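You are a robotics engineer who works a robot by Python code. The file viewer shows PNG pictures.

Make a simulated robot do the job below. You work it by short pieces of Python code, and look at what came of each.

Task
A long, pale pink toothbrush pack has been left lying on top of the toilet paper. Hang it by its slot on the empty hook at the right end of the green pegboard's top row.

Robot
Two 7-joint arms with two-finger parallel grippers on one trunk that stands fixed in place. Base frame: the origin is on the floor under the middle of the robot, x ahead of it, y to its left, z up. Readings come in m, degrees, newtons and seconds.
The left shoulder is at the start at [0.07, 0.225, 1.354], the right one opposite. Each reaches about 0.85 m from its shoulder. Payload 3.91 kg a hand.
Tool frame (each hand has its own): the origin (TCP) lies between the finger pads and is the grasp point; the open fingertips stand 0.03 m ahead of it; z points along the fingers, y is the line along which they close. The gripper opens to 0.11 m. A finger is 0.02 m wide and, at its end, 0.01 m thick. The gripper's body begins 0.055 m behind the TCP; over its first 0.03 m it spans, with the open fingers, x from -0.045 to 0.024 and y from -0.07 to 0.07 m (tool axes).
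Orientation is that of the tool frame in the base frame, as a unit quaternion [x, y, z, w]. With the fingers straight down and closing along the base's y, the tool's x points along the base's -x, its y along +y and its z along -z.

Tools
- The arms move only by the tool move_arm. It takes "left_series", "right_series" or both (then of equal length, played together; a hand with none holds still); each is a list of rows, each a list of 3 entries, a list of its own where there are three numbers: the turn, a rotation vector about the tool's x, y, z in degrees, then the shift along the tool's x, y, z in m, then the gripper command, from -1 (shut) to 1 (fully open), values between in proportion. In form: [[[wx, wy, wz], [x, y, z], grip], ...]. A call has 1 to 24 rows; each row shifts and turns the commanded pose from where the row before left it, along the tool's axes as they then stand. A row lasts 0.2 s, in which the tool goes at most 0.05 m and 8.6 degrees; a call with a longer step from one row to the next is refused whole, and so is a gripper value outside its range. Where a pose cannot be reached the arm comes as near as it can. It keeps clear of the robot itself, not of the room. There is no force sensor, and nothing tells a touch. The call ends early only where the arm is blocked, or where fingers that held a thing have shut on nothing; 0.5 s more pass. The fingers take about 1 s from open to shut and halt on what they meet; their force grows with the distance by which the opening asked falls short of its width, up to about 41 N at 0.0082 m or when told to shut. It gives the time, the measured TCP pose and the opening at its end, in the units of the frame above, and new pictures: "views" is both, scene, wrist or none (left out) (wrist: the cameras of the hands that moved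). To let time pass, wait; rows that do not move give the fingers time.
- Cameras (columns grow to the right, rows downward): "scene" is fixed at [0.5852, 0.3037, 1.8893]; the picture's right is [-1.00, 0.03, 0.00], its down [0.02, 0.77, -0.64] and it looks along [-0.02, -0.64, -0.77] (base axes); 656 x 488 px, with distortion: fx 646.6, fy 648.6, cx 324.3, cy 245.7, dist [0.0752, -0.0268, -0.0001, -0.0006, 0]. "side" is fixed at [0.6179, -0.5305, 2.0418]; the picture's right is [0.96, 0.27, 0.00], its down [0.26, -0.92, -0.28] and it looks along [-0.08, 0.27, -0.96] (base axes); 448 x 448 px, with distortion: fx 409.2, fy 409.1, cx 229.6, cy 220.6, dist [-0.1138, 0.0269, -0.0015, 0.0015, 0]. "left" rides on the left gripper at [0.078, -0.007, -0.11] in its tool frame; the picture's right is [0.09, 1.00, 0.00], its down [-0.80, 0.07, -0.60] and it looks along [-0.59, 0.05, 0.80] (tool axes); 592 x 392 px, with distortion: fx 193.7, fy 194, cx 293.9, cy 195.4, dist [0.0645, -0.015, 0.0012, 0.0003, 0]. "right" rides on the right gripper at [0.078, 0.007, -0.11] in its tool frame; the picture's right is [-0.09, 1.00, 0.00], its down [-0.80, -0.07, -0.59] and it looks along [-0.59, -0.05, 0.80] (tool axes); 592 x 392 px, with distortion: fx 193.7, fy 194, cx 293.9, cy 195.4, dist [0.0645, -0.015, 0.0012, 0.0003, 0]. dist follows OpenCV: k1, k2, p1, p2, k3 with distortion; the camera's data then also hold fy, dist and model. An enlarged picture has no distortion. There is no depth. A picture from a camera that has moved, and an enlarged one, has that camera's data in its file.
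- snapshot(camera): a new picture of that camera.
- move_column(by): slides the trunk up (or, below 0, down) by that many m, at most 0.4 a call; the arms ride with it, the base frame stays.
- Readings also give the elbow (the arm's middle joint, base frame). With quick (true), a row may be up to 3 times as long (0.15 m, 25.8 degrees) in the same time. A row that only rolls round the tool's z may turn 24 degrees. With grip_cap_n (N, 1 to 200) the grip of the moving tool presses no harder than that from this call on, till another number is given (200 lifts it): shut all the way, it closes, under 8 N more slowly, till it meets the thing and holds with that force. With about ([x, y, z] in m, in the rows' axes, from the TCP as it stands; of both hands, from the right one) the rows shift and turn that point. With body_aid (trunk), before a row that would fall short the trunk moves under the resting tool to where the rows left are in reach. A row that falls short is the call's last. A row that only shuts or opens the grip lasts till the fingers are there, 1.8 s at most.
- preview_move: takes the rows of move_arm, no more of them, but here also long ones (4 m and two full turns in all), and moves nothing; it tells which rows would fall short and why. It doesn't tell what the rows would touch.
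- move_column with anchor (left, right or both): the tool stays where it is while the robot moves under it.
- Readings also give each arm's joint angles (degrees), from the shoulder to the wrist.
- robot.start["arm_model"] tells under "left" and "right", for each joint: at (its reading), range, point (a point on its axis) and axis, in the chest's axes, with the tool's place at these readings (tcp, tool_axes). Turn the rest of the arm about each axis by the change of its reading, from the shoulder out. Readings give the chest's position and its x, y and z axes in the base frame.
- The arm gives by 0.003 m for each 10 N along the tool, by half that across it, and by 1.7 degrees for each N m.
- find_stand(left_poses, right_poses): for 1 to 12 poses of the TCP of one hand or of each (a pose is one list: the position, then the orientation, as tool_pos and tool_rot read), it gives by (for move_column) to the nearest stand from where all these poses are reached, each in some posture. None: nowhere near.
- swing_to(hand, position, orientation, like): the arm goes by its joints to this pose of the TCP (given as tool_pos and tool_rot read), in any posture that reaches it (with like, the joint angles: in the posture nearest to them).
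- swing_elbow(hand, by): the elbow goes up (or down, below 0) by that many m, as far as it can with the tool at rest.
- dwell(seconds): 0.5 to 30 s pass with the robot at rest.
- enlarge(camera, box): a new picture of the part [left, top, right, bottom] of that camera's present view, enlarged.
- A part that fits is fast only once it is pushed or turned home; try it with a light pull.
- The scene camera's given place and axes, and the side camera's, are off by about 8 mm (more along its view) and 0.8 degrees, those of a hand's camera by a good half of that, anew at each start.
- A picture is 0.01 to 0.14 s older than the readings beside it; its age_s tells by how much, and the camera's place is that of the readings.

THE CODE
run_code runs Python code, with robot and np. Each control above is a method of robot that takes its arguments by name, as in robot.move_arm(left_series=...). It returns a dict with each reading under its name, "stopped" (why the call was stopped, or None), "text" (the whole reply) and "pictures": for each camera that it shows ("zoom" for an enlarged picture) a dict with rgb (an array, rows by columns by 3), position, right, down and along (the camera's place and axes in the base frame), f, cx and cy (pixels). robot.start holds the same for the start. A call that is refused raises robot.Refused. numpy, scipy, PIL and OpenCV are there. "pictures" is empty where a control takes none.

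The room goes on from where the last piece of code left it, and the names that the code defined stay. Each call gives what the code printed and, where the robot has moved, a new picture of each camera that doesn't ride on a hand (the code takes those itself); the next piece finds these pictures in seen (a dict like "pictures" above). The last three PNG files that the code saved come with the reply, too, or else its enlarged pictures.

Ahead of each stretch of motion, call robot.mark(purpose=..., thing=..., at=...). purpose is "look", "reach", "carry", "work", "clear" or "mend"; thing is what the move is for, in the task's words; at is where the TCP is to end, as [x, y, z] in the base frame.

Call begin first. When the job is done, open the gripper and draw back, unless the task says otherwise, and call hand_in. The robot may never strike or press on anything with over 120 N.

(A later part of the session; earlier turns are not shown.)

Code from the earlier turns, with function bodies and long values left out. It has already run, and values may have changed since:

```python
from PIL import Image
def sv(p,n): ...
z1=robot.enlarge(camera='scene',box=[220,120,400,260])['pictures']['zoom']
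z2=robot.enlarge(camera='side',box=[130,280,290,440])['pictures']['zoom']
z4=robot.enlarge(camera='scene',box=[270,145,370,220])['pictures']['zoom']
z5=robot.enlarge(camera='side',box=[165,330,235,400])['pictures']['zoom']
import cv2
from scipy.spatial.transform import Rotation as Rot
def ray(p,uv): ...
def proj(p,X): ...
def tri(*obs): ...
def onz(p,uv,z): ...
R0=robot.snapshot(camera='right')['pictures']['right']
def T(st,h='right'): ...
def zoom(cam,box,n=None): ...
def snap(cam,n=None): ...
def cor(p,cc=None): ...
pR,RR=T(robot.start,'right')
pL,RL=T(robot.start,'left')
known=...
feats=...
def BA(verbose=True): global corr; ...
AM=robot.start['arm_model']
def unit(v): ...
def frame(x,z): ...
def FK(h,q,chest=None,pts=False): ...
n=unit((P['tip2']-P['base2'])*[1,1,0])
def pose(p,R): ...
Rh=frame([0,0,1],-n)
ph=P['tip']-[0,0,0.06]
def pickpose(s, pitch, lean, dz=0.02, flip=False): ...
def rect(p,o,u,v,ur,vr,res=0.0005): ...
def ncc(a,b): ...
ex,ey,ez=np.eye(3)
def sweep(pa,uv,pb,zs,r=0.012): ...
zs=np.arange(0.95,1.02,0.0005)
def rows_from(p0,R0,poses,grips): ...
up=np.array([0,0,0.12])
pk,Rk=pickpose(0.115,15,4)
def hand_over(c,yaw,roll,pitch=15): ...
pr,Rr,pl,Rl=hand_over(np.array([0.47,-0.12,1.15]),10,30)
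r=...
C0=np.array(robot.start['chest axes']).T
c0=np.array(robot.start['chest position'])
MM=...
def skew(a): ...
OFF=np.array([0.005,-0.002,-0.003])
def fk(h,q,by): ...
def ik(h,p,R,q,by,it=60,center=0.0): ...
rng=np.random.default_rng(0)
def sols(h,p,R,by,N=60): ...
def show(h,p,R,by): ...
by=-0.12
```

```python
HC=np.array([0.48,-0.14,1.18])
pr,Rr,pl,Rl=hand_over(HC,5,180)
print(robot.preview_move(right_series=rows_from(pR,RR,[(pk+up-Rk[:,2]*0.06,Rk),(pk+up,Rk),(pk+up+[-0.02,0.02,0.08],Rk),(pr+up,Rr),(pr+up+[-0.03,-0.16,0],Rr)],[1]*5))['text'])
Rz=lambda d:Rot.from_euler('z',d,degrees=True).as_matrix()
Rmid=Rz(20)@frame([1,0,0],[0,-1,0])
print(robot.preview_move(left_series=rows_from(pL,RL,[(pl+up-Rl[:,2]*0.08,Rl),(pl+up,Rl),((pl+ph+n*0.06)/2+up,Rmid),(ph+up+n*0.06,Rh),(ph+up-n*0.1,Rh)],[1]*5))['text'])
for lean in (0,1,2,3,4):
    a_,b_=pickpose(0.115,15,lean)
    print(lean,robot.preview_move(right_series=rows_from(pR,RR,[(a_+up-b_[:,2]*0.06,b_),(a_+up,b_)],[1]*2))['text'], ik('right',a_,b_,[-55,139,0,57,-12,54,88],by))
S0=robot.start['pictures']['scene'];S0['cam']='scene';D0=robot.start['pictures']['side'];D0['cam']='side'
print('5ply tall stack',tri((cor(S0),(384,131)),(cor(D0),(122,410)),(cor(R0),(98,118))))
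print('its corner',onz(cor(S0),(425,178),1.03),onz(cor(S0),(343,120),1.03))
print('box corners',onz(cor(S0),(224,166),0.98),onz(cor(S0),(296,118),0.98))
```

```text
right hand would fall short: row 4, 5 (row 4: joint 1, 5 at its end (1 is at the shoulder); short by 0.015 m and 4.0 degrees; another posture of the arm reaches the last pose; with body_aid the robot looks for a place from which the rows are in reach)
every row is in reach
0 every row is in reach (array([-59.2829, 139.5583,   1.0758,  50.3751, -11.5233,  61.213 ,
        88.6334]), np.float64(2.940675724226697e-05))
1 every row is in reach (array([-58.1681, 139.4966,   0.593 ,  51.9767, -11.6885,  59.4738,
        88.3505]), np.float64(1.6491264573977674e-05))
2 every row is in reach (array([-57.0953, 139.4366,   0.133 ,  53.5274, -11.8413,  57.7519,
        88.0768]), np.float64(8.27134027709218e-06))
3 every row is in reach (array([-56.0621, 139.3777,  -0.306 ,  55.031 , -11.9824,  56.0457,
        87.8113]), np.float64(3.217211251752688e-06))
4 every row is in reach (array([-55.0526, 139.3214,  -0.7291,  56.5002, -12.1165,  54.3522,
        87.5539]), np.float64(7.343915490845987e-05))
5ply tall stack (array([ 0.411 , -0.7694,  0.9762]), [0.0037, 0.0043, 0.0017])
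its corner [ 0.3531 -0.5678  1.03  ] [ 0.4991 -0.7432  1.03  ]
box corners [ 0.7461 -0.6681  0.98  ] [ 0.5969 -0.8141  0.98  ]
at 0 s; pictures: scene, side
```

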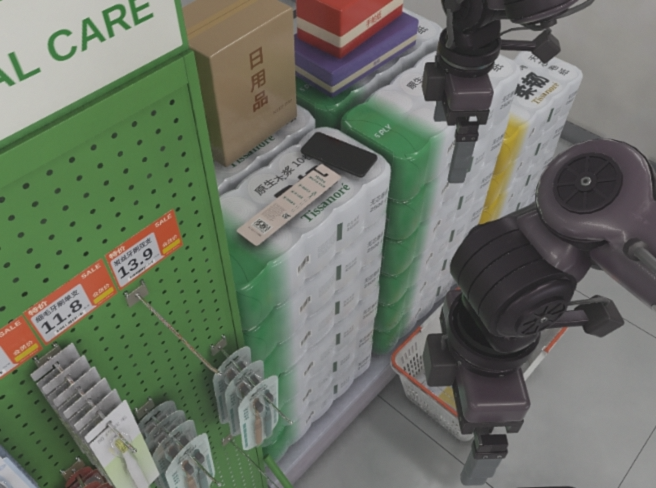

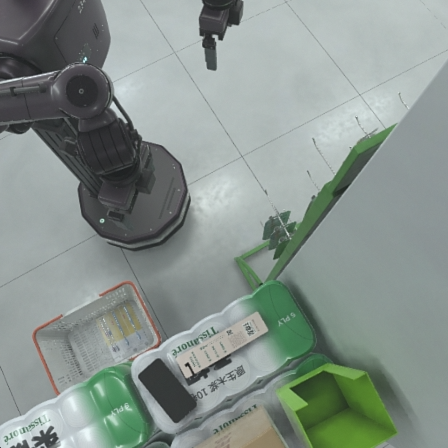

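```python
for s in (0.115,0.125):
  for pitch in (0,5):
    a_,b_=pickpose(s,pitch,0)
    print(s,pitch,robot.preview_move(right_series=rows_from(pR,RR,[(a_+up-b_[:,2]*0.06,b_),(a_+up,b_)],[1]*2))['text'], ik('right',a_,b_,[-55,139,0,57,-12,54,88],by)[0].round(0))
pk,Rk=pickpose(0.12,0,0)
for HC in ([0.48,-0.14,1.18],[0.48,-0.20,1.18],[0.45,-0.2,1.24],[0.42,-0.18,1.15],[0.48,-0.2,1.26]):
  for yaw,roll in ((0,180),(0,140),(-15,160)):
    pr,Rr,pl,Rl=hand_over(np.array(HC),yaw,roll,0)
    t1=robot.preview_move(right_series=rows_from(pR,RR,[(pk+up-Rk[:,2]*0.06,Rk),(pk+up,Rk),(pk+up+[-0.02,0.02,0.08],Rk),(pr+up,Rr),(pr+up+[-0.03,-0.14,0],Rr)],[1]*5))['text']
    t2=robot.preview_move(left_series=rows_from(pL,RL,[(pl+up-Rl[:,2]*0.08,Rl),(pl+up,Rl),((pl+ph+n*0.06)/2+up,Rmid),(ph+up+n*0.06,Rh),(ph+up-n*0.1,Rh)],[1]*5))['text']
    print(HC,yaw,roll,t1[:125],'|',t2[:125])
```

```text
0.115 0 right hand would fall short: row 1, 2 (row 1: joint 2, 5 at its end (1 is at the shoulder); short by 0.052 m and 6.0 degrees; another posture of the arm reaches the last pose; with body_aid the robot looks for a place from which the rows are in reach) [-66. 147.   8.  42. -42.  61.  69.]
0.115 5 right hand would fall short: row 1 (row 1: joint 2 at its end (1 is at the shoulder); short by 0.024 m and 3.0 degrees; another posture of the arm reaches the last pose; with body_aid the robot looks for a place from which the rows are in reach) [-63. 147.  -3.  47. -16.  64.  89.]
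0.125 0 right hand would fall short: row 1, 2 (row 1: joint 2, 5 at its end (1 is at the shoulder); short by 0.062 m and 8.0 degrees; another posture of the arm reaches the last pose; with body_aid the robot looks for a place from which the rows are in reach) [-66. 147.  10.  43. -43.  59.  68.]
0.125 5 right hand would fall short: row 1, 2 (row 1: joint 2 at its end (1 is at the shoulder); short by 0.033 m and 4.0 degrees; another posture of the arm reaches the last pose; with body_aid the robot looks for a place from which the rows are in reach) [-65. 147.   3.  43. -26.  64.  81.]
[0.48, -0.14, 1.18] 0 180 right hand would fall short: row 1, 2, 3 (row 1: joint 2, 5 at its end (1 is at the shoulder); short by 0.056 m and 7.0 degre | every row is in reach
[0.48, -0.14, 1.18] 0 140 right hand would fall short: row 1, 2, 3, 4 (row 1: joint 2, 5 at its end (1 is at the shoulder); short by 0.056 m and 7.0 de | every row is in reach
[0.48, -0.14, 1.18] -15 160 right hand would fall short: row 1, 2, 3 (row 1: joint 2, 5 at its end (1 is at the shoulder); short by 0.056 m and 7.0 degre | every row is in reach
[0.48, -0.2, 1.18] 0 180 right hand would fall short: row 1, 2, 3 (row 1: joint 2, 5 at its end (1 is at the shoulder); short by 0.056 m and 7.0 degre | every row is in reach
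[0.48, -0.2, 1.18] 0 140 right hand would fall short: row 1, 2, 3, 4 (row 1: joint 2, 5 at its end (1 is at the shoulder); short by 0.056 m and 7.0 de | every row is in reach
[0.48, -0.2, 1.18] -15 160 right hand would fall short: row 1, 2, 3 (row 1: joint 2, 5 at its end (1 is at the shoulder); short by 0.056 m and 7.0 degre | every row is in reach
[0.45, -0.2, 1.24] 0 180 right hand would fall short: row 1, 2, 3 (row 1: joint 2, 5 at its end (1 is at the shoulder); short by 0.056 m and 7.0 degre | every row is in reach
[0.45, -0.2, 1.24] 0 140 right hand would fall short: row 1, 2, 3, 4 (row 1: joint 2, 5 at its end (1 is at the shoulder); short by 0.056 m and 7.0 de | every row is in reach
[0.45, -0.2, 1.24] -15 160 right hand would fall short: row 1, 2, 3 (row 1: joint 2, 5 at its end (1 is at the shoulder); short by 0.056 m and 7.0 degre | every row is in reach
[0.42, -0.18, 1.15] 0 180 right hand would fall short: row 1, 2, 3 (row 1: joint 2, 5 at its end (1 is at the shoulder); short by 0.056 m and 7.0 degre | every row is in reach
[0.42, -0.18, 1.15] 0 140 right hand would fall short: row 1, 2, 3, 4 (row 1: joint 2, 5 at its end (1 is at the shoulder); short by 0.056 m and 7.0 de | every row is in reach
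[0.42, -0.18, 1.15] -15 160 right hand would fall short: row 1, 2, 3 (row 1: joint 2, 5 at its end (1 is at the shoulder); short by 0.056 m and 7.0 degre | every row is in reach
[0.48, -0.2, 1.26] 0 180 right hand would fall short: row 1, 2, 3 (row 1: joint 2, 5 at its end (1 is at the shoulder); short by 0.056 m and 7.0 degre | every row is in reach
[0.48, -0.2, 1.26] 0 140 right hand would fall short: row 1, 2, 3, 4 (row 1: joint 2, 5 at its end (1 is at the shoulder); short by 0.056 m and 7.0 de | every row is in reach
[0.48, -0.2, 1.26] -15 160 right hand would fall short: row 1, 2, 3 (row 1: joint 2, 5 at its end (1 is at the shoulder); short by 0.056 m and 7.0 degre | every row is in reach
at 0 s; pictures: scene, side
```

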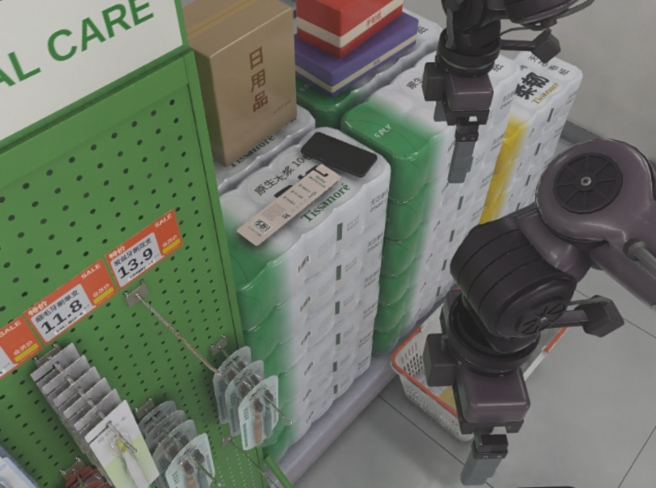

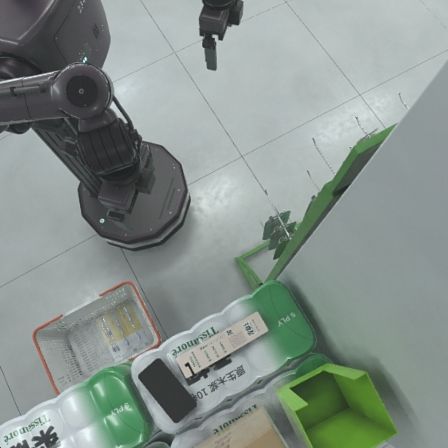

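```python
def short(t): return 'OK' if t.startswith('every') else t.split('short: ')[1].split('; another')[0].replace('(1 is at the shoulder)','')[:95]
for by in (-0.12,-0.16,-0.20):
  up=np.array([0,0,-by])
  for pitch,lean in ((6,2),(10,1),(12,2)):
    pk,Rk=pickpose(0.115,pitch,lean)
    for HC,yaw,roll in (([0.48,-0.16,1.2],0,180),([0.46,-0.18,1.24],-10,160)):
        pr,Rr,pl,Rl=hand_over(np.array(HC),yaw,roll,pitch)
        t1=robot.preview_move(right_series=rows_from(pR,RR,[(pk+up-Rk[:,2]*0.05,Rk),(pk+up,Rk),(pk+up+[-0.03,0.02,0.07],Rk),(pr+up,Rr),(pr+up+[-0.03,-0.14,0],Rr)],[1]*5))['text']
        t2=robot.preview_move(left_series=rows_from(pL,RL,[(pl+up-Rl[:,2]*0.08,Rl),(pl+up,Rl),((pl+ph+n*0.06)/2+up,Rmid),(ph+up+n*0.06,Rh),(ph+up-n*0.1,Rh)],[1]*5))['text'] if pitch==10 else 'every'
        print(by,pitch,lean,HC,yaw,roll,short(t1),'|',short(t2))
```

```text
-0.12 6 2 [0.48, -0.16, 1.2] 0 180 row 5 (row 5: joint 1, 5 at its end ; short by 0.011 m and 0.0 degrees | OK
-0.12 6 2 [0.46, -0.18, 1.24] -10 160 OK | OK
-0.12 10 1 [0.48, -0.16, 1.2] 0 180 row 5 (row 5: joint 1, 5 at its end ; short by 0.035 m and 0.0 degrees | OK
-0.12 10 1 [0.46, -0.18, 1.24] -10 160 OK | OK
-0.12 12 2 [0.48, -0.16, 1.2] 0 180 row 5 (row 5: joint 1, 5 at its end ; short by 0.049 m and 0.0 degrees | OK
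-0.12 12 2 [0.46, -0.18, 1.24] -10 160 OK | OK
-0.16 6 2 [0.48, -0.16, 1.2] 0 180 row 1 (row 1: joint 2 at its end ; short by 0.018 m and 2.0 degrees | OK
-0.16 6 2 [0.46, -0.18, 1.24] -10 160 row 1 (row 1: joint 2 at its end ; short by 0.018 m and 2.0 degrees | OK
-0.16 10 1 [0.48, -0.16, 1.2] 0 180 row 5 (row 5: joint 1, 5 at its end ; short by 0.013 m and 0.0 degrees | OK
-0.16 10 1 [0.46, -0.18, 1.24] -10 160 OK | OK
-0.16 12 2 [0.48, -0.16, 1.2] 0 180 row 5 (row 5: joint 1, 5 at its end ; short by 0.022 m and 0.0 degrees | OK
-0.16 12 2 [0.46, -0.18, 1.24] -10 160 OK | OK
-0.2 6 2 [0.48, -0.16, 1.2] 0 180 row 1, 2, 3 (row 1: joint 2, 5 at its end ; short by 0.045 m and 6.0 degrees | OK
-0.2 6 2 [0.46, -0.18, 1.24] -10 160 row 1, 2, 3 (row 1: joint 2, 5 at its end ; short by 0.045 m and 6.0 degrees | OK
-0.2 10 1 [0.48, -0.16, 1.2] 0 180 row 1 (row 1: joint 2 at its end ; short by 0.025 m and 3.0 degrees | OK
-0.2 10 1 [0.46, -0.18, 1.24] -10 160 row 1 (row 1: joint 2 at its end ; short by 0.025 m and 3.0 degrees | OK
-0.2 12 2 [0.48, -0.16, 1.2] 0 180 row 5 (row 5: joint 1, 5 at its end ; short by 0.006 m and 0.0 degrees | OK
-0.2 12 2 [0.46, -0.18, 1.24] -10 160 OK | OK
at 0 s; pictures: scene, side
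```

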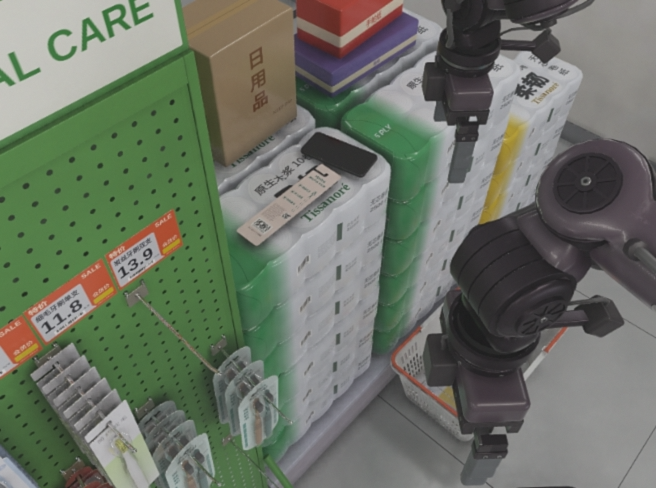

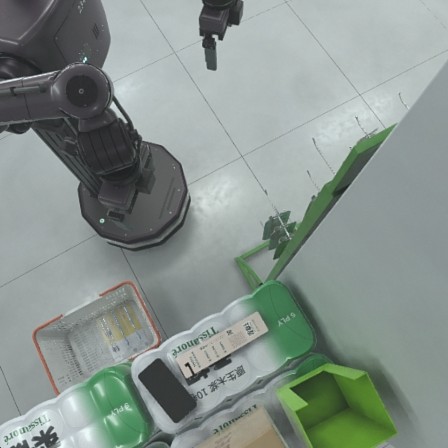

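```python
from scipy.interpolate import PchipInterpolator, CubicSpline
from scipy.spatial.transform import Slerp
st=robot.start
def G(w): return float(np.clip(w/0.055-1,-1,1))
def path(wps,N=None,vmax=0.04,wmax=8.0,ramp=2):
    ps=np.array([w[0] for w in wps]);Rs=Rot.from_matrix([w[1] for w in wps])
    d=[max(np.linalg.norm(ps[i+1]-ps[i])/vmax,np.degrees((Rs[i].inv()*Rs[i+1]).magnitude())/wmax,1e-3) for i in range(len(wps)-1)]
    s=np.r_[0,np.cumsum(d)];fp=PchipInterpolator(s,ps);fr=Slerp(s,Rs)
    def mk(N):
        v=np.minimum(1,np.minimum(np.arange(1,N+1),np.arange(N,0,-1))/(ramp+0.5));u=np.clip(np.r_[0,np.cumsum(v)]/v.sum()*s[-1],0,s[-1])
        return fp(u),fr(u)
    if N is None:
        N=max(2,int(s[-1]))
        while True:
            p,R=mk(N)
            if np.linalg.norm(np.diff(p,axis=0),axis=1).max()<=min(vmax*1.15,0.049) and np.degrees((R[:-1].inv()*R[1:]).magnitude()).max()<=min(wmax*1.06,8.5): break
            N+=1
    p,R=mk(N);return [(p[i],R[i].as_matrix()) for i in range(1,N+1)]
def series(h,wps,g0,g1=None,**k):
    p0,R0_=T(st,h);ps=path([(p0,R0_)]+wps,**k)
    return rows_from(p0,R0_,ps,np.linspace(g0,g0 if g1 is None else g1,len(ps)+1)[1:])
def go(**k):
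    global st
    st=robot.move_arm(**k);print(st['text']);return st
by=-0.11
pk,Rk=pickpose(0.117,8,2)
pre=pk-Rk[:,2]*0.05
robot.mark(purpose='reach',thing='toothbrush pack',at=pk.tolist())
st=robot.move_column(by=by);print(st['text'])
rs=series('right',[(pre,Rk)],1,G(0.085))
pv=robot.preview_move(right_series=rs)['text'];print(len(rs),pv)
if pv.startswith('every'):
    go(right_series=rs)
    R1=snap('right','r.png'); r3=zoom('right',[170,40,420,240],'z1.png')
```

```text
t: 1.9
left_tool_pos: [0.4408, 0.0441, 1.2367]
left_tool_rot: [0.0, 1.0, 0.0, -0.001]
left_gripper_width: 0.1098
left_joint angles: [143.9, 14.0, -112.3, 91.8, -83.8, 51.4, 159.9]
left_elbow: [0.251, 0.28, 1.4793]
right_tool_pos: [0.3903, -0.331, 1.2394]
right_tool_rot: [0.0, 1.0, 0.001, 0.001]
right_gripper_width: 0.11
right_joint angles: [-0.7, 142.8, 19.3, 110.3, -79.8, 54.3, 125.7]
right_elbow: [0.091, -0.4016, 1.489]
trunk travel left (down, up): [-0.739, 0.201]
chest position: [0.0037, -0.0005, 1.2437]
chest axes: [[1.0, 0.0, -0.0029], [0.0, 1.0, 0.0011], [0.0029, -0.0011, 1.0]]
10 every row is in reach
t: 5.5
left_tool_pos: [0.4415, 0.0452, 1.237]
left_tool_rot: [0.0, 1.0, 0.0, -0.001]
left_gripper_width: 0.1098
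left_joint angles: [143.9, 14.3, -112.1, 92.3, -83.8, 51.2, 160.2]
left_elbow: [0.2496, 0.2809, 1.4794]
right_tool_pos: [0.6001, -0.5502, 1.064]
right_tool_rot: [-0.385, 0.92, 0.01, 0.071]
right_gripper_width: 0.0845
right_joint angles: [-57.3, 142.7, 9.3, 47.5, -42.7, 59.6, 66.3]
right_elbow: [0.2828, -0.4048, 1.3567]
right joints allow a turn about the tool's z of: [120.0, -260.0]
trunk travel left (down, up): [-0.739, 0.201]
chest position: [0.0049, -0.0018, 1.2449]
chest axes: [[1.0, 0.0, -0.0043], [0.0, 1.0, 0.0018], [0.0043, -0.0018, 1.0]]
at 5 s; pictures: scene, side, r.png, z1.png
```

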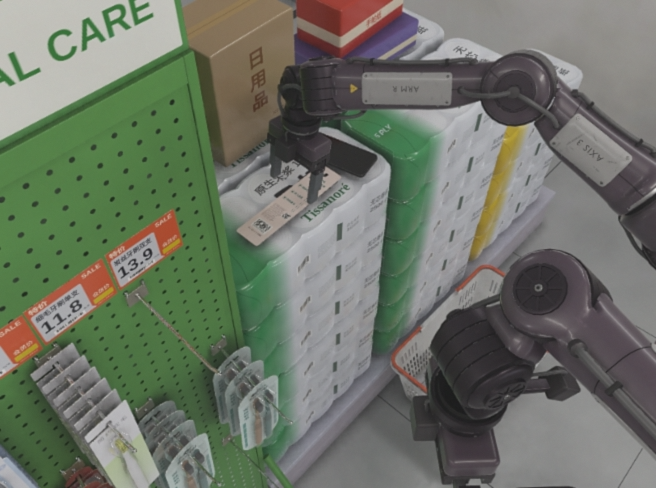

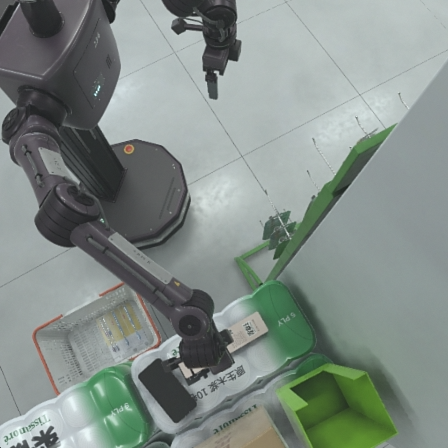

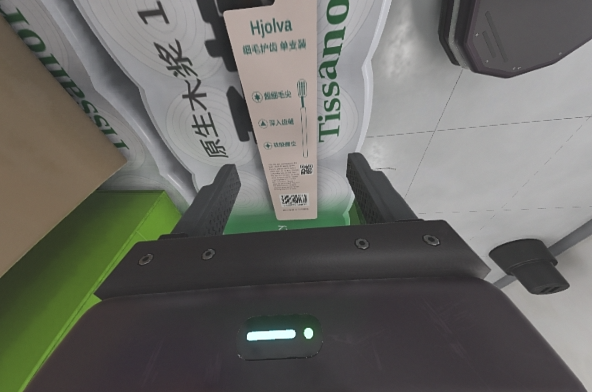

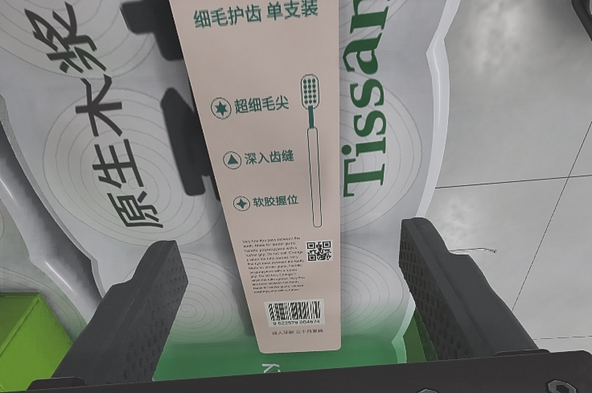

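```python
p1,R1_=T(st,'right')
feats['star']=[(z4,(198,263)),(z5,(287,190)),(r3,(221,107))]
feats['trian']=[(z4,(148,302)),(z5,(334,163)),(r3,(232,160))]
feats['star4']=[(z4,(96,342)),(z5,(384,135)),(r3,(241,204))]
feats['qr'].append((r3,(318,251)));feats['bo'].append((r3,(259,353)));feats['bc'].append((r3,(342,350)))
w=st['right_gripper_width']/2
print([proj(cor(r3),p1+R1_@[x,y,0.03])[0].round(0) for y in (-w,w) for x in (0.01,-0.01)])
P=BA()
for nm,uv in [('yuan',(305,240)),('sheng',(280,255)),('Ti',(238,135)),('ssa',(200,150)),('qr',(278,140)),('icons',(240,205))]:
    print(nm,sweep(z2,uv,z1,zs,0.008),sweep(z1,proj(cor(z1),sweep(z2,uv,z1,zs,0.008)[0])[0],r3,zs,0.008))
s2=zoom('scene',[245,130,355,212],'z1.png')
print([proj(cor(s2),p1+R1_@[x,y,0.03])[0].round(0) for y in (-w,w,w+0.01) for x in (0.01,-0.01)])
r4=zoom('right',[190,130,400,240],'z2.png')
print([proj(cor(r4),p1+R1_@[x,y,0.03])[0].round(0) for y in (-w,w) for x in (0.01,-0.01)])
L1=snap('left','l.png')
```

```text
[array([180., 237.]), array([193., 281.]), array([404., 217.]), array([400., 264.])]
cost 11.434306017100017
scene [ 0.0021 -0.0031 -0.0129] [-0.1642  0.4511  0.4761]
side [ 0.004  -0.0027 -0.0022] [-0.4867  0.1459 -0.1206]
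right [ 0.0012 -0.0013  0.0055] [-0.0624 -0.0031  0.3487]
left [-0.0023 -0.0007 -0.0025] [ 0.0342 -0.2494  0.0991]
known [(0.8, -4.7), (3.1, 3.3), (-2.5, -0.1), (0.3, -1.4), (0.3, -2.9), (1.8, -1.6), (-0.9, 0.4), (-1.2, 2.6)]
to [ 0.5488 -0.6538  0.9943] [0.0011 0.0015 0.0025] [0.6, 1.3, 1.3]
tc [ 0.5091 -0.6129  0.9958] [0.001  0.0014 0.0024] [0.6, 0.2, 0.7]
bc [ 0.6748 -0.4467  0.9875] [0.0009 0.001  0.0014] [1.2, 1.3, 1.3, 1.0, 1.2]
bo [ 0.7151 -0.4868  0.9876] [0.001  0.001  0.0015] [0.8, 0.5, 1.1, 0.6, 0.4]
qr [ 0.6208 -0.5172  0.9907] [0.0009 0.0009 0.0015] [0.6, 1.0, 0.5, 0.7, 0.6]
tip [ 0.6899 -0.0644  1.2198] [0.0011 0.0011 0.0018] [0.0, 0.1]
tip2 [ 0.6151 -0.1158  0.9674] [0.0013 0.0014 0.0025] [0.3, 0.4]
tip3 [ 0.6231 -0.11    0.6368] [0.003  0.0034 0.0098] [0.2, 0.3]
tip3b [ 0.6951 -0.0444  0.6358] [0.0035 0.0039 0.0097] [0.7, 0.8]
base2 [ 0.734  -0.2554  0.9584] [0.0015 0.0015 0.0024] [0.7, 0.9]
star [ 0.5928 -0.5954  0.9925] [0.0009 0.0007 0.0019] [0.6, 0.8, 0.5]
trian [ 0.6081 -0.5801  0.9921] [0.0009 0.0007 0.0018] [0.3, 0.6, 0.4]
star4 [ 0.624  -0.5646  0.9916] [0.0009 0.0008 0.0017] [0.7, 1.1, 0.1]
yuan (array([ 0.6687, -0.5957,  0.9785]), 0.95) (array([ 0.6688, -0.5961,  0.978 ]), 0.88)
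sheng (array([ 0.6498, -0.6145,  0.9785]), 0.97) (array([ 0.6499, -0.6149,  0.978 ]), 0.99)
Ti (array([ 0.5826, -0.522 ,  0.978 ]), 0.96) (array([ 0.5827, -0.5224,  0.9775]), 0.95)
ssa (array([ 0.5516, -0.5449,  0.976 ]), 0.78) (array([ 0.5516, -0.5453,  0.9755]), 0.79)
qr (array([ 0.6206, -0.5164,  0.9915]), 0.93) (array([ 0.6207, -0.5172,  0.9905]), 0.9)
icons (array([ 0.6023, -0.5815,  0.993 ]), 0.96) (array([ 0.6024, -0.5819,  0.9925]), 0.97)
[array([219., 263.]), array([175., 289.]), array([413., 399.]), array([369., 427.]), array([436., 415.]), array([393., 444.])]
[array([131., 132.]), array([149., 194.]), array([450., 104.]), array([444., 170.])]
at 5 s; pictures: z1.png, z2.png, l.png
```

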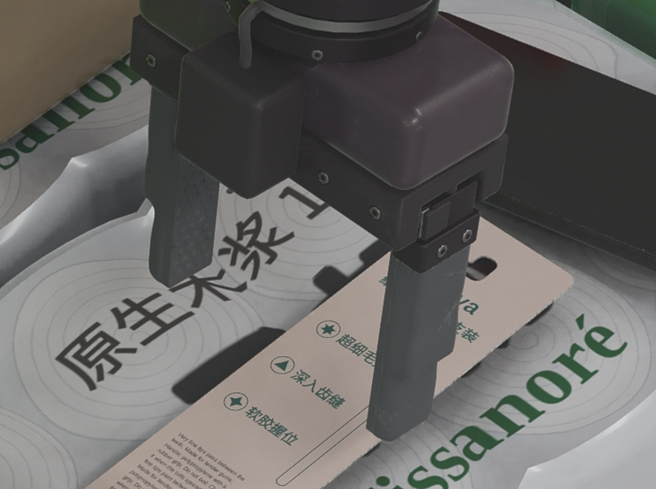

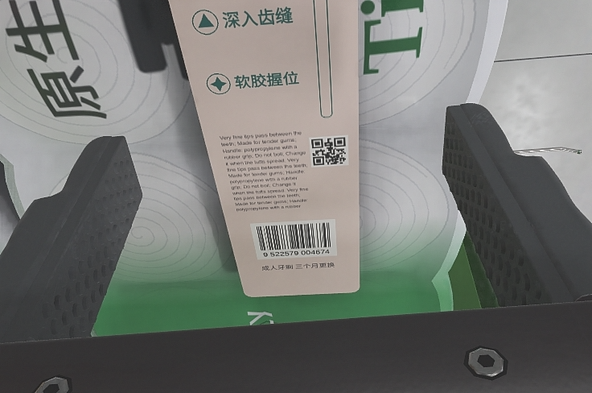

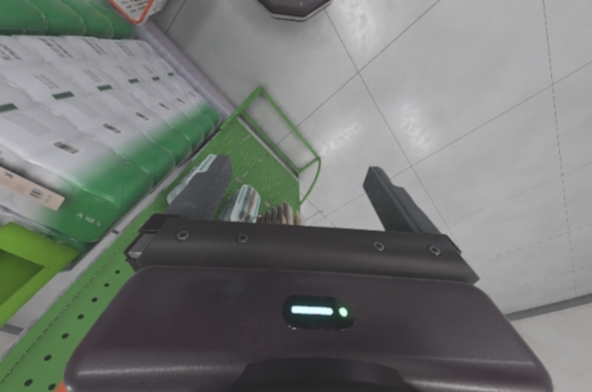

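```python
top=(P['to']+P['tc'])/2;bot=(P['bo']+P['bc'])/2;ax=unit(top-bot);print(top,bot,ax,np.linalg.norm(top-bot))
pk,Rk=pickpose(0.119,8,1.5,dz=0.0207)
rs=series('right',[(pk,Rk)],G(0.085),G(0.076),vmax=0.018)
pv=robot.preview_move(right_series=rs)['text'];print(len(rs),pv,pk)
if pv.startswith('every'):
    robot.mark(purpose='reach',thing='toothbrush pack',at=pk.tolist())
    go(right_series=rs+[[[0,0,0],[0,0,0],-1]],grip_cap_n=9)
    R2=snap('right','r.png'); r5=zoom('right',[190,90,400,240],'z1.png');s3=zoom('scene',[235,160,355,250],'z2.png')
```

```text
[ 0.5289 -0.6334  0.9951] [ 0.6949 -0.4667  0.9875] [-0.7054 -0.7081  0.032 ] 0.2353581548626185
4 every row is in reach [ 0.6104 -0.5508  1.0118]
t: 8.5
left_tool_pos: [0.4415, 0.0453, 1.237]
left_tool_rot: [0.0, 1.0, 0.0, -0.001]
left_gripper_width: 0.1098
left_joint angles: [144.0, 14.3, -112.1, 92.2, -83.8, 51.3, 160.1]
left_elbow: [0.2496, 0.2809, 1.4794]
right_tool_pos: [0.6114, -0.5513, 1.0129]
right_tool_rot: [-0.382, 0.921, 0.017, 0.069]
right_gripper_width: 0.0554
right_joint angles: [-65.4, 143.1, 8.8, 44.0, -31.6, 59.9, 74.7]
right_elbow: [0.2981, -0.4017, 1.3281]
right joints allow a turn about the tool's z of: [90.0, -280.0]
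trunk travel left (down, up): [-0.739, 0.201]
chest position: [0.005, -0.0016, 1.2444]
chest axes: [[1.0, 0.0, -0.0044], [0.0, 1.0, 0.0017], [0.0044, -0.0017, 1.0]]
at 8 s; pictures: scene, side, r.png, z1.png, z2.png
```

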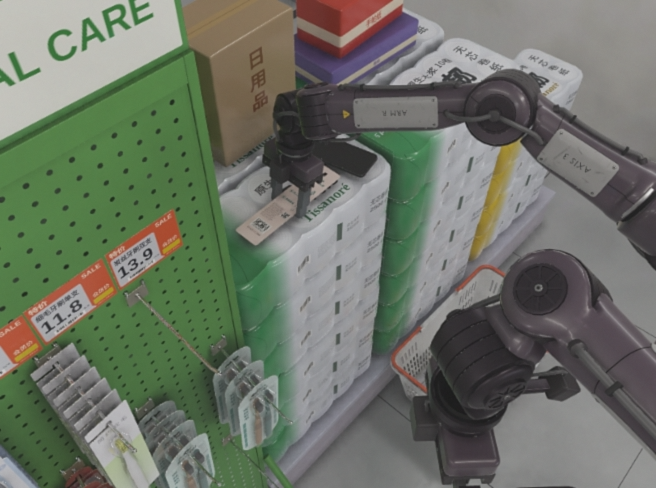

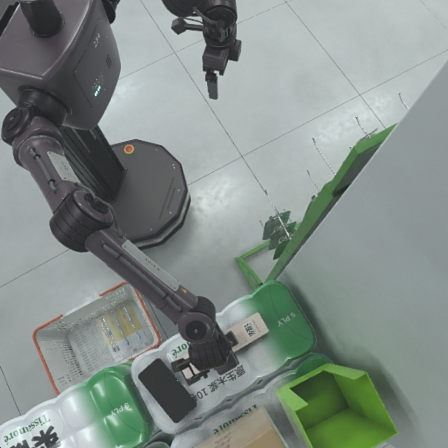

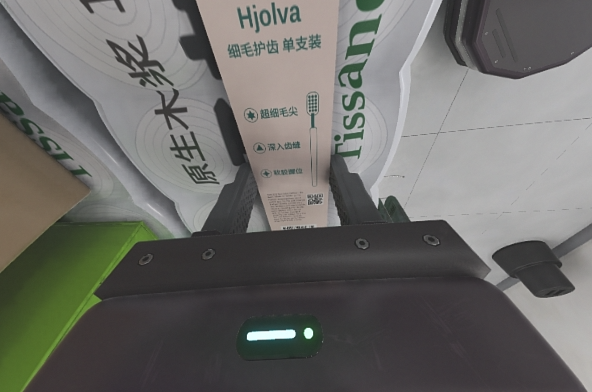

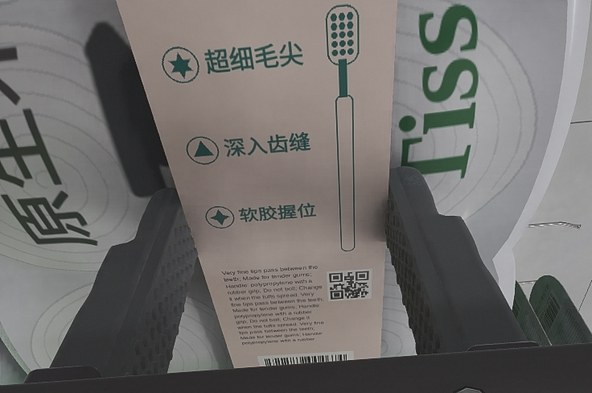

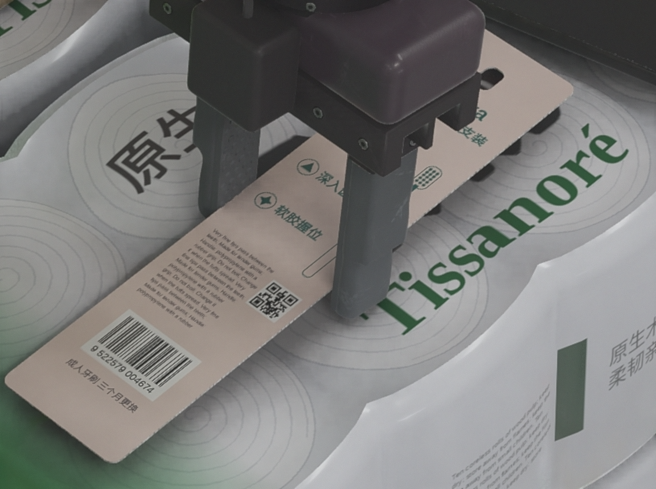

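```python
p2,R2_=T(st,'right')
# pack frame: origin at the top edge's middle, x to the top, z from back to front
Rpack=frame(ax,np.cross(ax,np.cross([0,0,-1.],ax)))
pk_in=(R2_.T@(top-p2),R2_.T@Rpack);print(pk_in)
def ho(c,yaw,roll):
    Rpk=Rz(yaw)@frame([-np.sin(np.radians(roll)),0,np.cos(np.radians(roll))],[0,1,0])
    tp=np.array(c)+Rpk[:,0]*0.119
    Rr=Rpk@pk_in[1].T;pr=tp-Rr@pk_in[0]
    Rl=Rpk@np.diag([1,-1,-1.]);pl=tp-Rpk[:,0]*0.072-Rl[:,2]*0.010
    return pr,Rr,pl,Rl
pr,Rr,pl,Rl=ho([0.46,-0.17,1.23],-8,165)
lift=p2+[-0.012,0.006,0.05]
print(robot.preview_move(right_series=rows_from(p2,R2_,[(lift,R2_),(pr,Rr),(pr+[-0.03,-0.14,0],Rr)],[-1]*3))['text'])
print(robot.preview_move(left_series=rows_from(*T(st,'left'),[(pl-Rl[:,2]*0.07,Rl),(pl,Rl),((pl+ph+n*0.06)/2,Rmid),(ph+n*0.06,Rh),(ph-n*0.1,Rh)],[1]*5))['text'])
robot.mark(purpose='carry',thing='toothbrush pack',at=pr.tolist())
go(right_series=series('right',[(lift,R2_)],-1,vmax=0.022))
r6=zoom('right',[190,90,400,240],'z1.png');s4=zoom('scene',[235,140,355,230],'z2.png')
```

```text
(array([0.1177, 0.0006, 0.0013]), array([[ 0.9851, -0.0005,  0.1718],
       [-0.0032,  0.9998,  0.0213],
       [-0.1718, -0.0216,  0.9849]]))
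every row is in reach
every row is in reach
t: 9.6
left_tool_pos: [0.4416, 0.0451, 1.237]
left_tool_rot: [0.0, 1.0, 0.0, -0.001]
left_gripper_width: 0.1098
left_joint angles: [144.0, 14.3, -112.2, 92.2, -83.8, 51.3, 160.1]
left_elbow: [0.2496, 0.2809, 1.4794]
right_tool_pos: [0.5992, -0.5446, 1.0624]
right_tool_rot: [-0.382, 0.921, 0.016, 0.068]
right_gripper_width: 0.0553
right_joint angles: [-55.6, 143.6, 5.1, 50.4, -36.2, 60.7, 72.4]
right_elbow: [0.281, -0.4017, 1.3675]
right joints allow a turn about the tool's z of: [120.0, -260.0]
trunk travel left (down, up): [-0.739, 0.201]
chest position: [0.0049, -0.0018, 1.2444]
chest axes: [[1.0, 0.0, -0.0043], [0.0, 1.0, 0.0018], [0.0043, -0.0018, 1.0]]
at 10 s; pictures: scene, side, z1.png, z2.png
```

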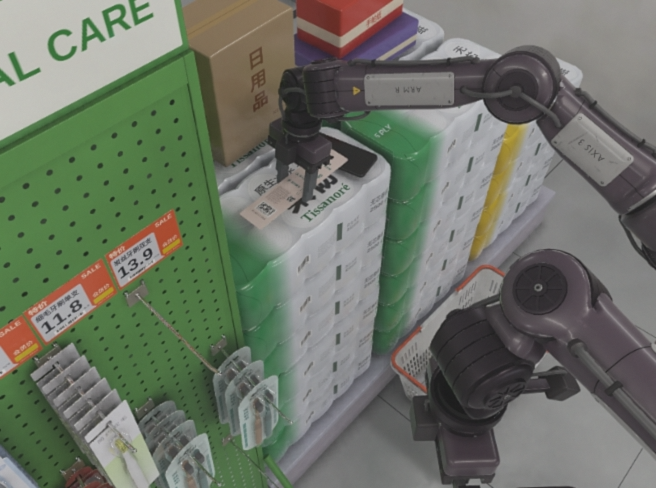

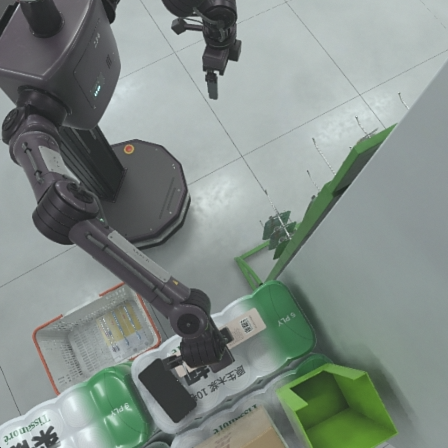

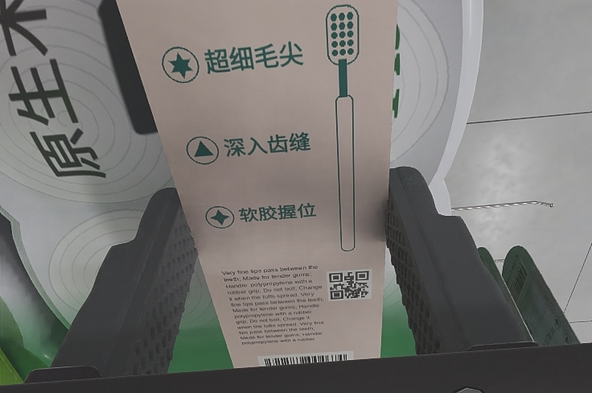

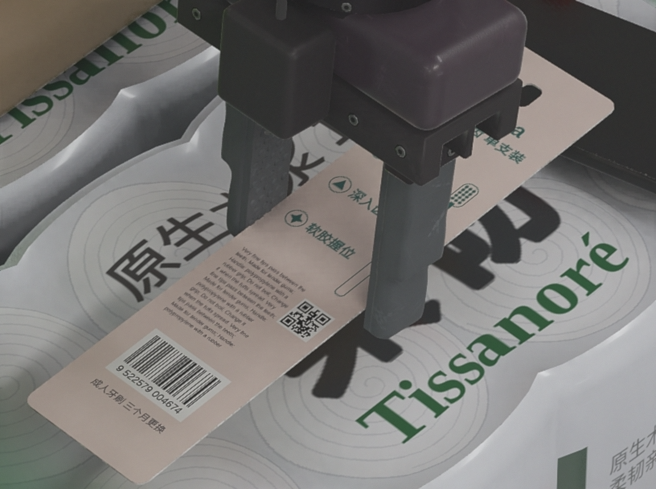

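```python
prel=pl-Rl[:,2]*0.07
N=max(len(path([T(st,'right'),(pr,Rr)])),len(path([T(st,'left'),(prel,Rl)])))
A=path([T(st,'right'),(pr,Rr)],N=N);B=path([T(st,'left'),(prel,Rl)],N=N)
packpts=np.array([[-s,y,z] for s in np.linspace(0,0.235,12) for y in (-0.028,0.028) for z in (0,0.018)])
handpts=np.array([[x,y,z] for x in (-0.01,0.01) for y in (-0.065,-0.04,0.04,0.065) for z in (0.03,0,-0.03)]+[[x,y,-0.055] for x in (-0.045,0.024) for y in (-0.07,0,0.07)]+[[0.1,0,-0.1]])
cl=[]
for (a,Ra),(b,Rb) in zip(A,B):
    X=(packpts@pk_in[1].T+pk_in[0])@Ra.T+a;Y=handpts@Rb.T+b
    cl.append((round(float(np.linalg.norm(X[:,None]-Y,axis=2).min()),3),round(float(np.linalg.norm(X[:,:2]-[0.70,-0.285],axis=1).min()),3)))
print(N,cl)
rs=series('right',[(pr,Rr)],-1,N=N);ls=series('left',[(prel,Rl)],1,G(0.085),N=N)
pv=robot.preview_move(right_series=rs,left_series=ls)['text'];print(pv)
if pv.startswith('every') and min(min(c) for c in cl)>0.025:
    go(right_series=rs,left_series=ls)
    L2=snap('left','l.png');s5=zoom('scene',[340,170,540,320],'z2.png');d5=zoom('side',[170,60,290,180],'z3.png')
```

```text
16 [(0.482, 0.15), (0.447, 0.131), (0.405, 0.112), (0.366, 0.099), (0.328, 0.087), (0.293, 0.074), (0.26, 0.072), (0.23, 0.08), (0.204, 0.095), (0.18, 0.113), (0.155, 0.131), (0.13, 0.15), (0.102, 0.169), (0.073, 0.189), (0.048, 0.205), (0.034, 0.212)]
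every row is in reach
t: 14.1
left_tool_pos: [0.4578, -0.0876, 1.1867]
left_tool_rot: [-0.469, -0.528, 0.59, -0.391]
left_gripper_width: 0.0856
left_joint angles: [95.1, 41.1, -107.7, 105.7, 15.0, 34.0, 104.7]
left_elbow: [0.3074, 0.4086, 1.2612]
right_tool_pos: [0.4564, -0.1915, 1.2235]
right_tool_rot: [-0.338, 0.553, 0.554, 0.523]
right_gripper_width: 0.0553
right_joint angles: [-30.9, 93.2, 16.5, 117.2, 23.5, 50.1, 109.5]
right_elbow: [0.0958, -0.5213, 1.254]
left joints allow a turn about the tool's z of: [290.0, -110.0]
right joints allow a turn about the tool's z of: [60.0, -300.0]
trunk travel left (down, up): [-0.739, 0.201]
chest position: [0.0049, -0.0015, 1.2441]
chest axes: [[1.0, 0.0, -0.0035], [0.0, 1.0, 0.0012], [0.0035, -0.0012, 1.0]]
at 14 s; pictures: scene, side, l.png, z2.png, z3.png
```

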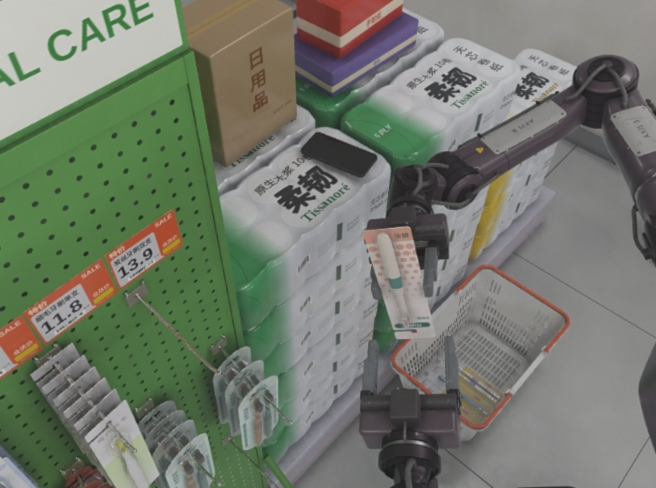

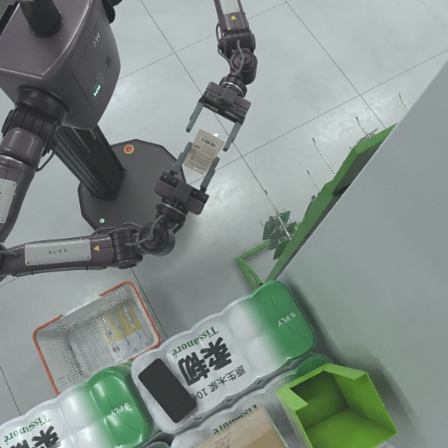

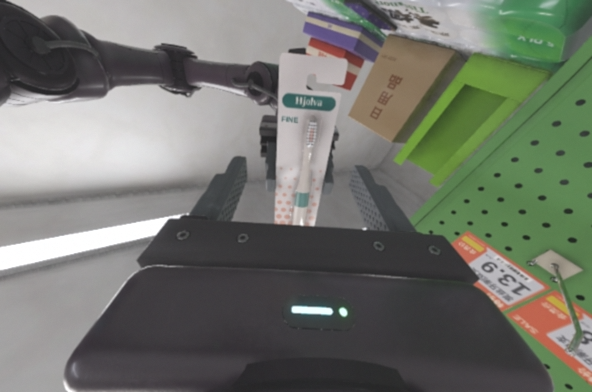

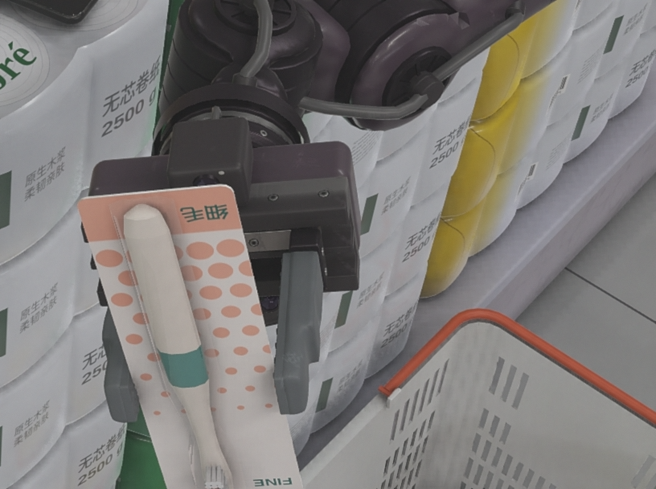

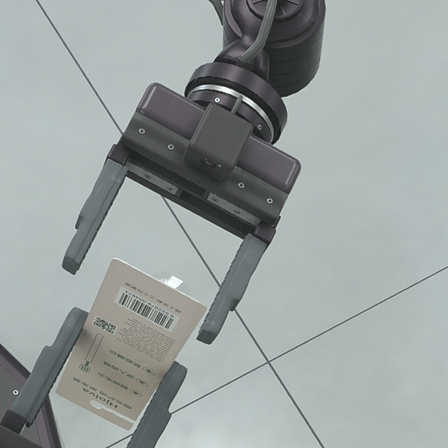

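```python
p3r,R3r=T(st,'right');p3l,R3l=T(st,'left');w3=st['left_gripper_width']/2
l2=zoom('left',[200,40,420,200],'z1.png');l3=zoom('left',[470,235,592,365],'z2.png');s6=zoom('scene',[350,290,470,380],'z3.png')
def packX(s,y,z=0,p=None,R=None,pin=None): return p+R@(pin[0]+pin[1]@np.array([-s,y,z]))
for z in (l2,s6,s5,d5): print([proj(cor(z),packX(s,y,0,p3r,R3r,pk_in))[0].round(0) for s in (0,0.235) for y in (-0.028,0.028)])
for z in (l2,s6,d5): print([proj(cor(z),p3l+R3l@[x,y,0.03])[0].round(0) for y in (-w3,w3) for x in (0.01,-0.01)])
print(proj(cor(l3),P['tip']))
```

```text
[array([385.,  46.]), array([214.,  28.]), array([293., 509.]), array([201., 504.])]
[array([269., 272.]), array([485., 261.]), array([  81., -314.]), array([ 344., -339.])]
[array([196., 553.]), array([325., 547.]), array([ 83., 203.]), array([241., 188.])]
[array([126., 426.]), array([ 51., 388.]), array([204., 303.]), array([109., 253.])]
[array([139., 284.]), array([142., 338.]), array([404., 305.]), array([389., 356.])]
[array([528., 294.]), array([518., 248.]), array([166., 311.]), array([150., 267.])]
[array([ 75., 275.]), array([ 79., 263.]), array([194., 338.]), array([201., 328.])]
[[488.3024 346.4302]]
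at 14 s; pictures: z1.png, z2.png, z3.png
```

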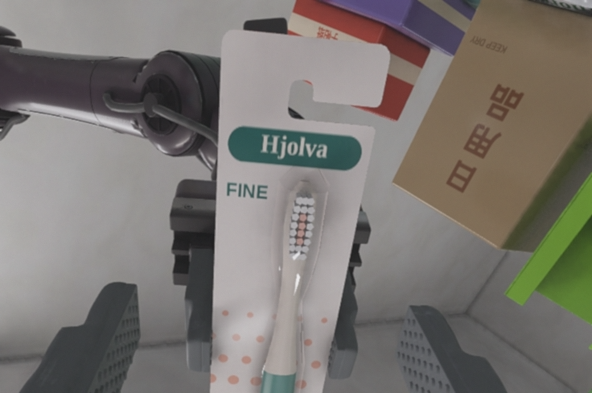

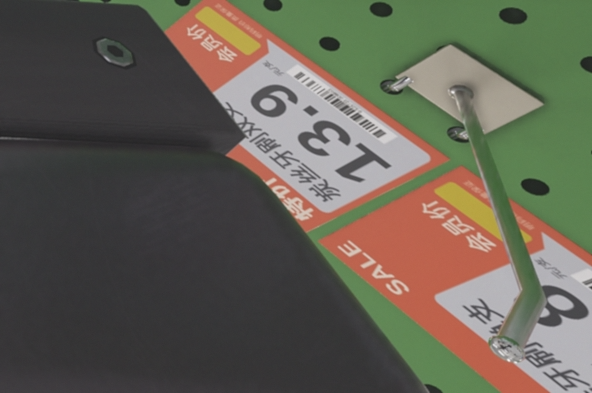

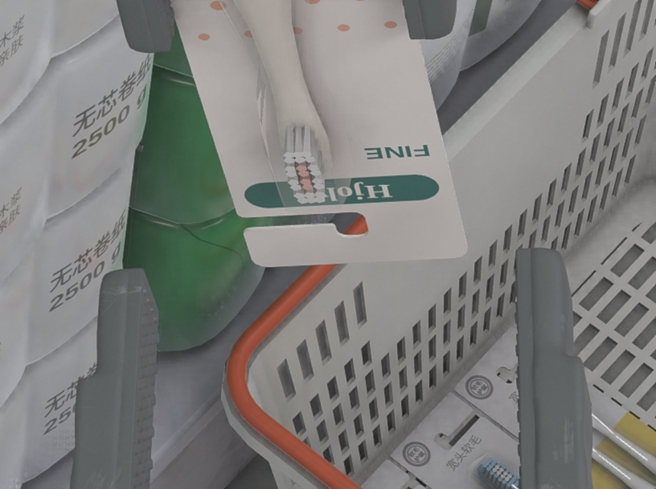

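```python
s7=zoom('scene',[125,292,235,380],'z1.png');d7=zoom('side',[290,128,350,188],'z2.png');s8=zoom('scene',[185,348,235,385],'z3.png')
for z in (s7,d7,s8): print(proj(cor(z),P['tip']),z['f'])
```

```text
[[546.9608 451.6399]] 3614.6
[[172.8115  83.2496]] 2980.2
[[453.9821 333.7142]] 8524.9
at 14 s; pictures: z1.png, z2.png, z3.png
```

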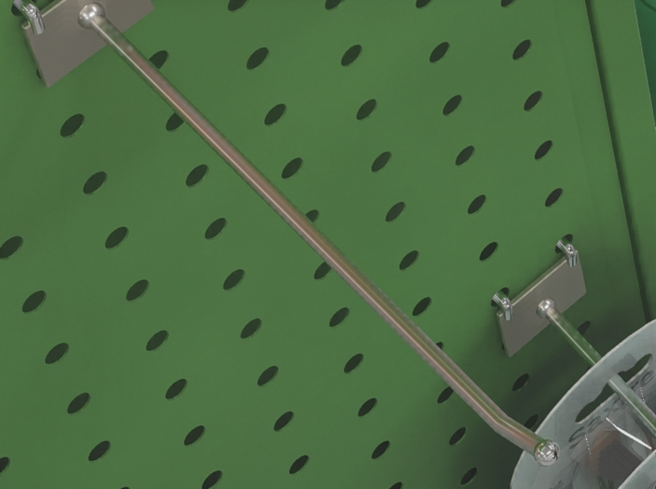

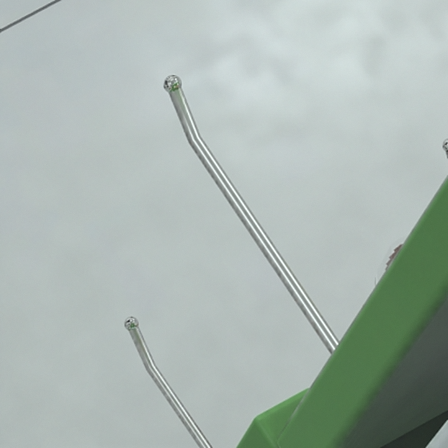

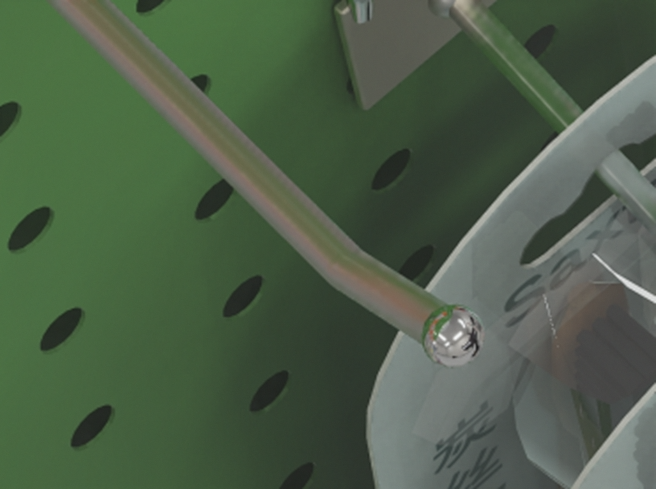

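```python
feats['tip']=[(s7,(546.5,452),2),(d7,(172.5,83),2),(l3,(507,348),5)]
feats['bend']=[(s7,(500,424),3),(d7,(194,141),3),(l3,(531,298),6)]
feats['root']=[(s7,(92,16),3),(l3,(460,94),5)]
feats['base2'].append((s7,(546,308),3))
feats['h_to']=[(l2,(391,46),2),(s6,(253,267),3)]
feats['h_tc']=[(l2,(222,28),2),(s6,(469,256),3)]
feats['h_bo']=[(s5,(78,196),2),(d5,(208,306),2)]
feats['h_bc']=[(s5,(232,183),2),(d5,(113,257),2)]
known+=[(l2,(136,283),p3l+R3l@[0.01,-w3,0.03],3),(l2,(140,338),p3l+R3l@[-0.01,-w3,0.03],3),(l2,(409,305),p3l+R3l@[0.01,w3,0.03],3),(l2,(397,356),p3l+R3l@[-0.01,w3,0.03],3),
(s6,(517,249),p3l+R3l@[-0.01,-w3,0.03],5),(s6,(144,268),p3l+R3l@[-0.01,w3,0.03],5),(d5,(74,275),p3l+R3l@[0.01,-w3,0.03],2.5),(d5,(196,339),p3l+R3l@[0.01,w3,0.03],2.5),(s2,(366,430),p1+R1_@[-0.01,w,0.03],5)]
P=BA()
for s,y in ((0,-0.028),(0,0.028),(0.235,-0.028),(0.235,0.028)): print(packX(s,y,0,p3r,R3r,pk_in))
print('rod',unit(P['bend']-P['root']),np.linalg.norm(P['bend']-P['root']),'end',P['tip']-P['bend'])
htop=(P['h_to']+P['h_tc'])/2;hbot=(P['h_bo']+P['h_bc'])/2;hx=unit(htop-hbot);hy=unit(P['h_tc']-P['h_to']+P['h_bc']-P['h_bo'])
Rhp=frame(hx,np.cross(hx,hy));print(Rhp,R3r@pk_in[1])
l4=zoom('left',[265,45,365,111])
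im=rect(l4,htop,-Rhp[:,1],-Rhp[:,0],(-0.035,0.035),(-0.005,0.04),0.0001);Image.fromarray(im).save('z1.png')
print('ball',60/8525*((P['tip']-cor(s8)['position'])@cor(s8)['along']))
```

```text
cost 17.00502771679317
scene [ 0.0021 -0.0013 -0.0118] [-0.0443  0.4844  0.3722]
side [ 0.0039 -0.0037 -0.0016] [-0.5482  0.1176 -0.1053]
right [ 0.0015 -0.0013  0.0054] [-0.0267 -0.075   0.3047]
left [-0.0019 -0.0011 -0.0002] [-0.0941 -0.4538  0.2412]
known [(-0.3, -4.0), (2.4, 4.3), (-5.6, 1.1), (1.5, -1.9), (-0.1, -2.6), (1.4, -1.4), (-1.9, 1.1), (-2.1, 3.3), (1.5, -0.1), (1.3, -0.4), (-1.8, -1.7), (-5.0, -0.7), (-1.3, 0.5), (3.0, 0.1), (1.3, 0.2), (-1.3, -0.8), (1.1, -1.3)]
to [ 0.5482 -0.6539  0.9953] [0.001  0.0014 0.0022] [0.5, 1.4, 1.2]
tc [ 0.5085 -0.6129  0.9969] [0.0009 0.0014 0.0021] [0.7, 0.2, 0.9]
bc [ 0.6741 -0.447   0.9878] [0.0008 0.0009 0.0012] [1.2, 1.3, 1.2, 1.0, 0.9]
bo [ 0.7143 -0.4871  0.988 ] [0.0009 0.0009 0.0012] [0.9, 0.4, 1.2, 0.6, 0.7]
qr [ 0.6202 -0.5174  0.9911] [0.0007 0.0008 0.0012] [0.1, 1.0, 0.4, 0.5, 0.9]
tip [ 0.6891 -0.0645  1.219 ] [0.0007 0.0007 0.001 ] [0.3, 0.7, 3.0]
tip2 [ 0.6141 -0.1164  0.9675] [0.0011 0.0012 0.0023] [0.0, 0.0]
tip3 [ 0.6223 -0.1108  0.6367] [0.0027 0.003  0.0093] [0.3, 0.3]
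tip3b [ 0.6943 -0.0452  0.6355] [0.0031 0.0035 0.0092] [0.8, 0.8]
base2 [ 0.7327 -0.2558  0.959 ] [0.0011 0.0013 0.0021] [1.2, 1.0, 0.8]
star [ 0.5922 -0.5954  0.9934] [0.0007 0.0007 0.0015] [0.5, 0.8, 0.4]
trian [ 0.6075 -0.5802  0.9929] [0.0007 0.0007 0.0014] [0.3, 0.7, 0.5]
star4 [ 0.6233 -0.5647  0.9923] [0.0007 0.0007 0.0013] [0.8, 1.1, 0.1]
bend [ 0.7007 -0.0766  1.2103] [0.0008 0.0008 0.0012] [1.1, 0.9, 2.3]
root [ 0.8012 -0.1829  1.2165] [0.0012 0.0017 0.002 ] [0.4, 1.2]
h_to [ 0.459  -0.1715  1.1055] [0.0006 0.0012 0.0008] [1.5, 2.7]
h_tc [ 0.4059 -0.164   1.1194] [0.0007 0.0011 0.0008] [0.5, 0.9]
h_bo [ 0.5176 -0.1799  1.3333] [0.0008 0.0011 0.0014] [0.7, 1.1]
h_bc [ 0.4649 -0.1726  1.3464] [0.0008 0.0011 0.0014] [0.0, 0.0]
[ 0.4564 -0.1698  1.1046]
[ 0.4028 -0.1621  1.1189]
[ 0.516  -0.1783  1.3318]
[ 0.4624 -0.1706  1.3461]
rod [-0.6868  0.7256 -0.0422] 0.14642606436773725 end [-0.0115  0.0121  0.0087]
[[-0.2502 -0.9581  0.1392]
 [ 0.0362  0.1344  0.9903]
 [-0.9675  0.2528  0.0011]] [[-0.2535 -0.9569  0.1418]
 [ 0.0361  0.1371  0.9899]
 [-0.9667  0.256  -0.0002]]
ball 0.005347466489652919
at 14 s; pictures: z1.png
```

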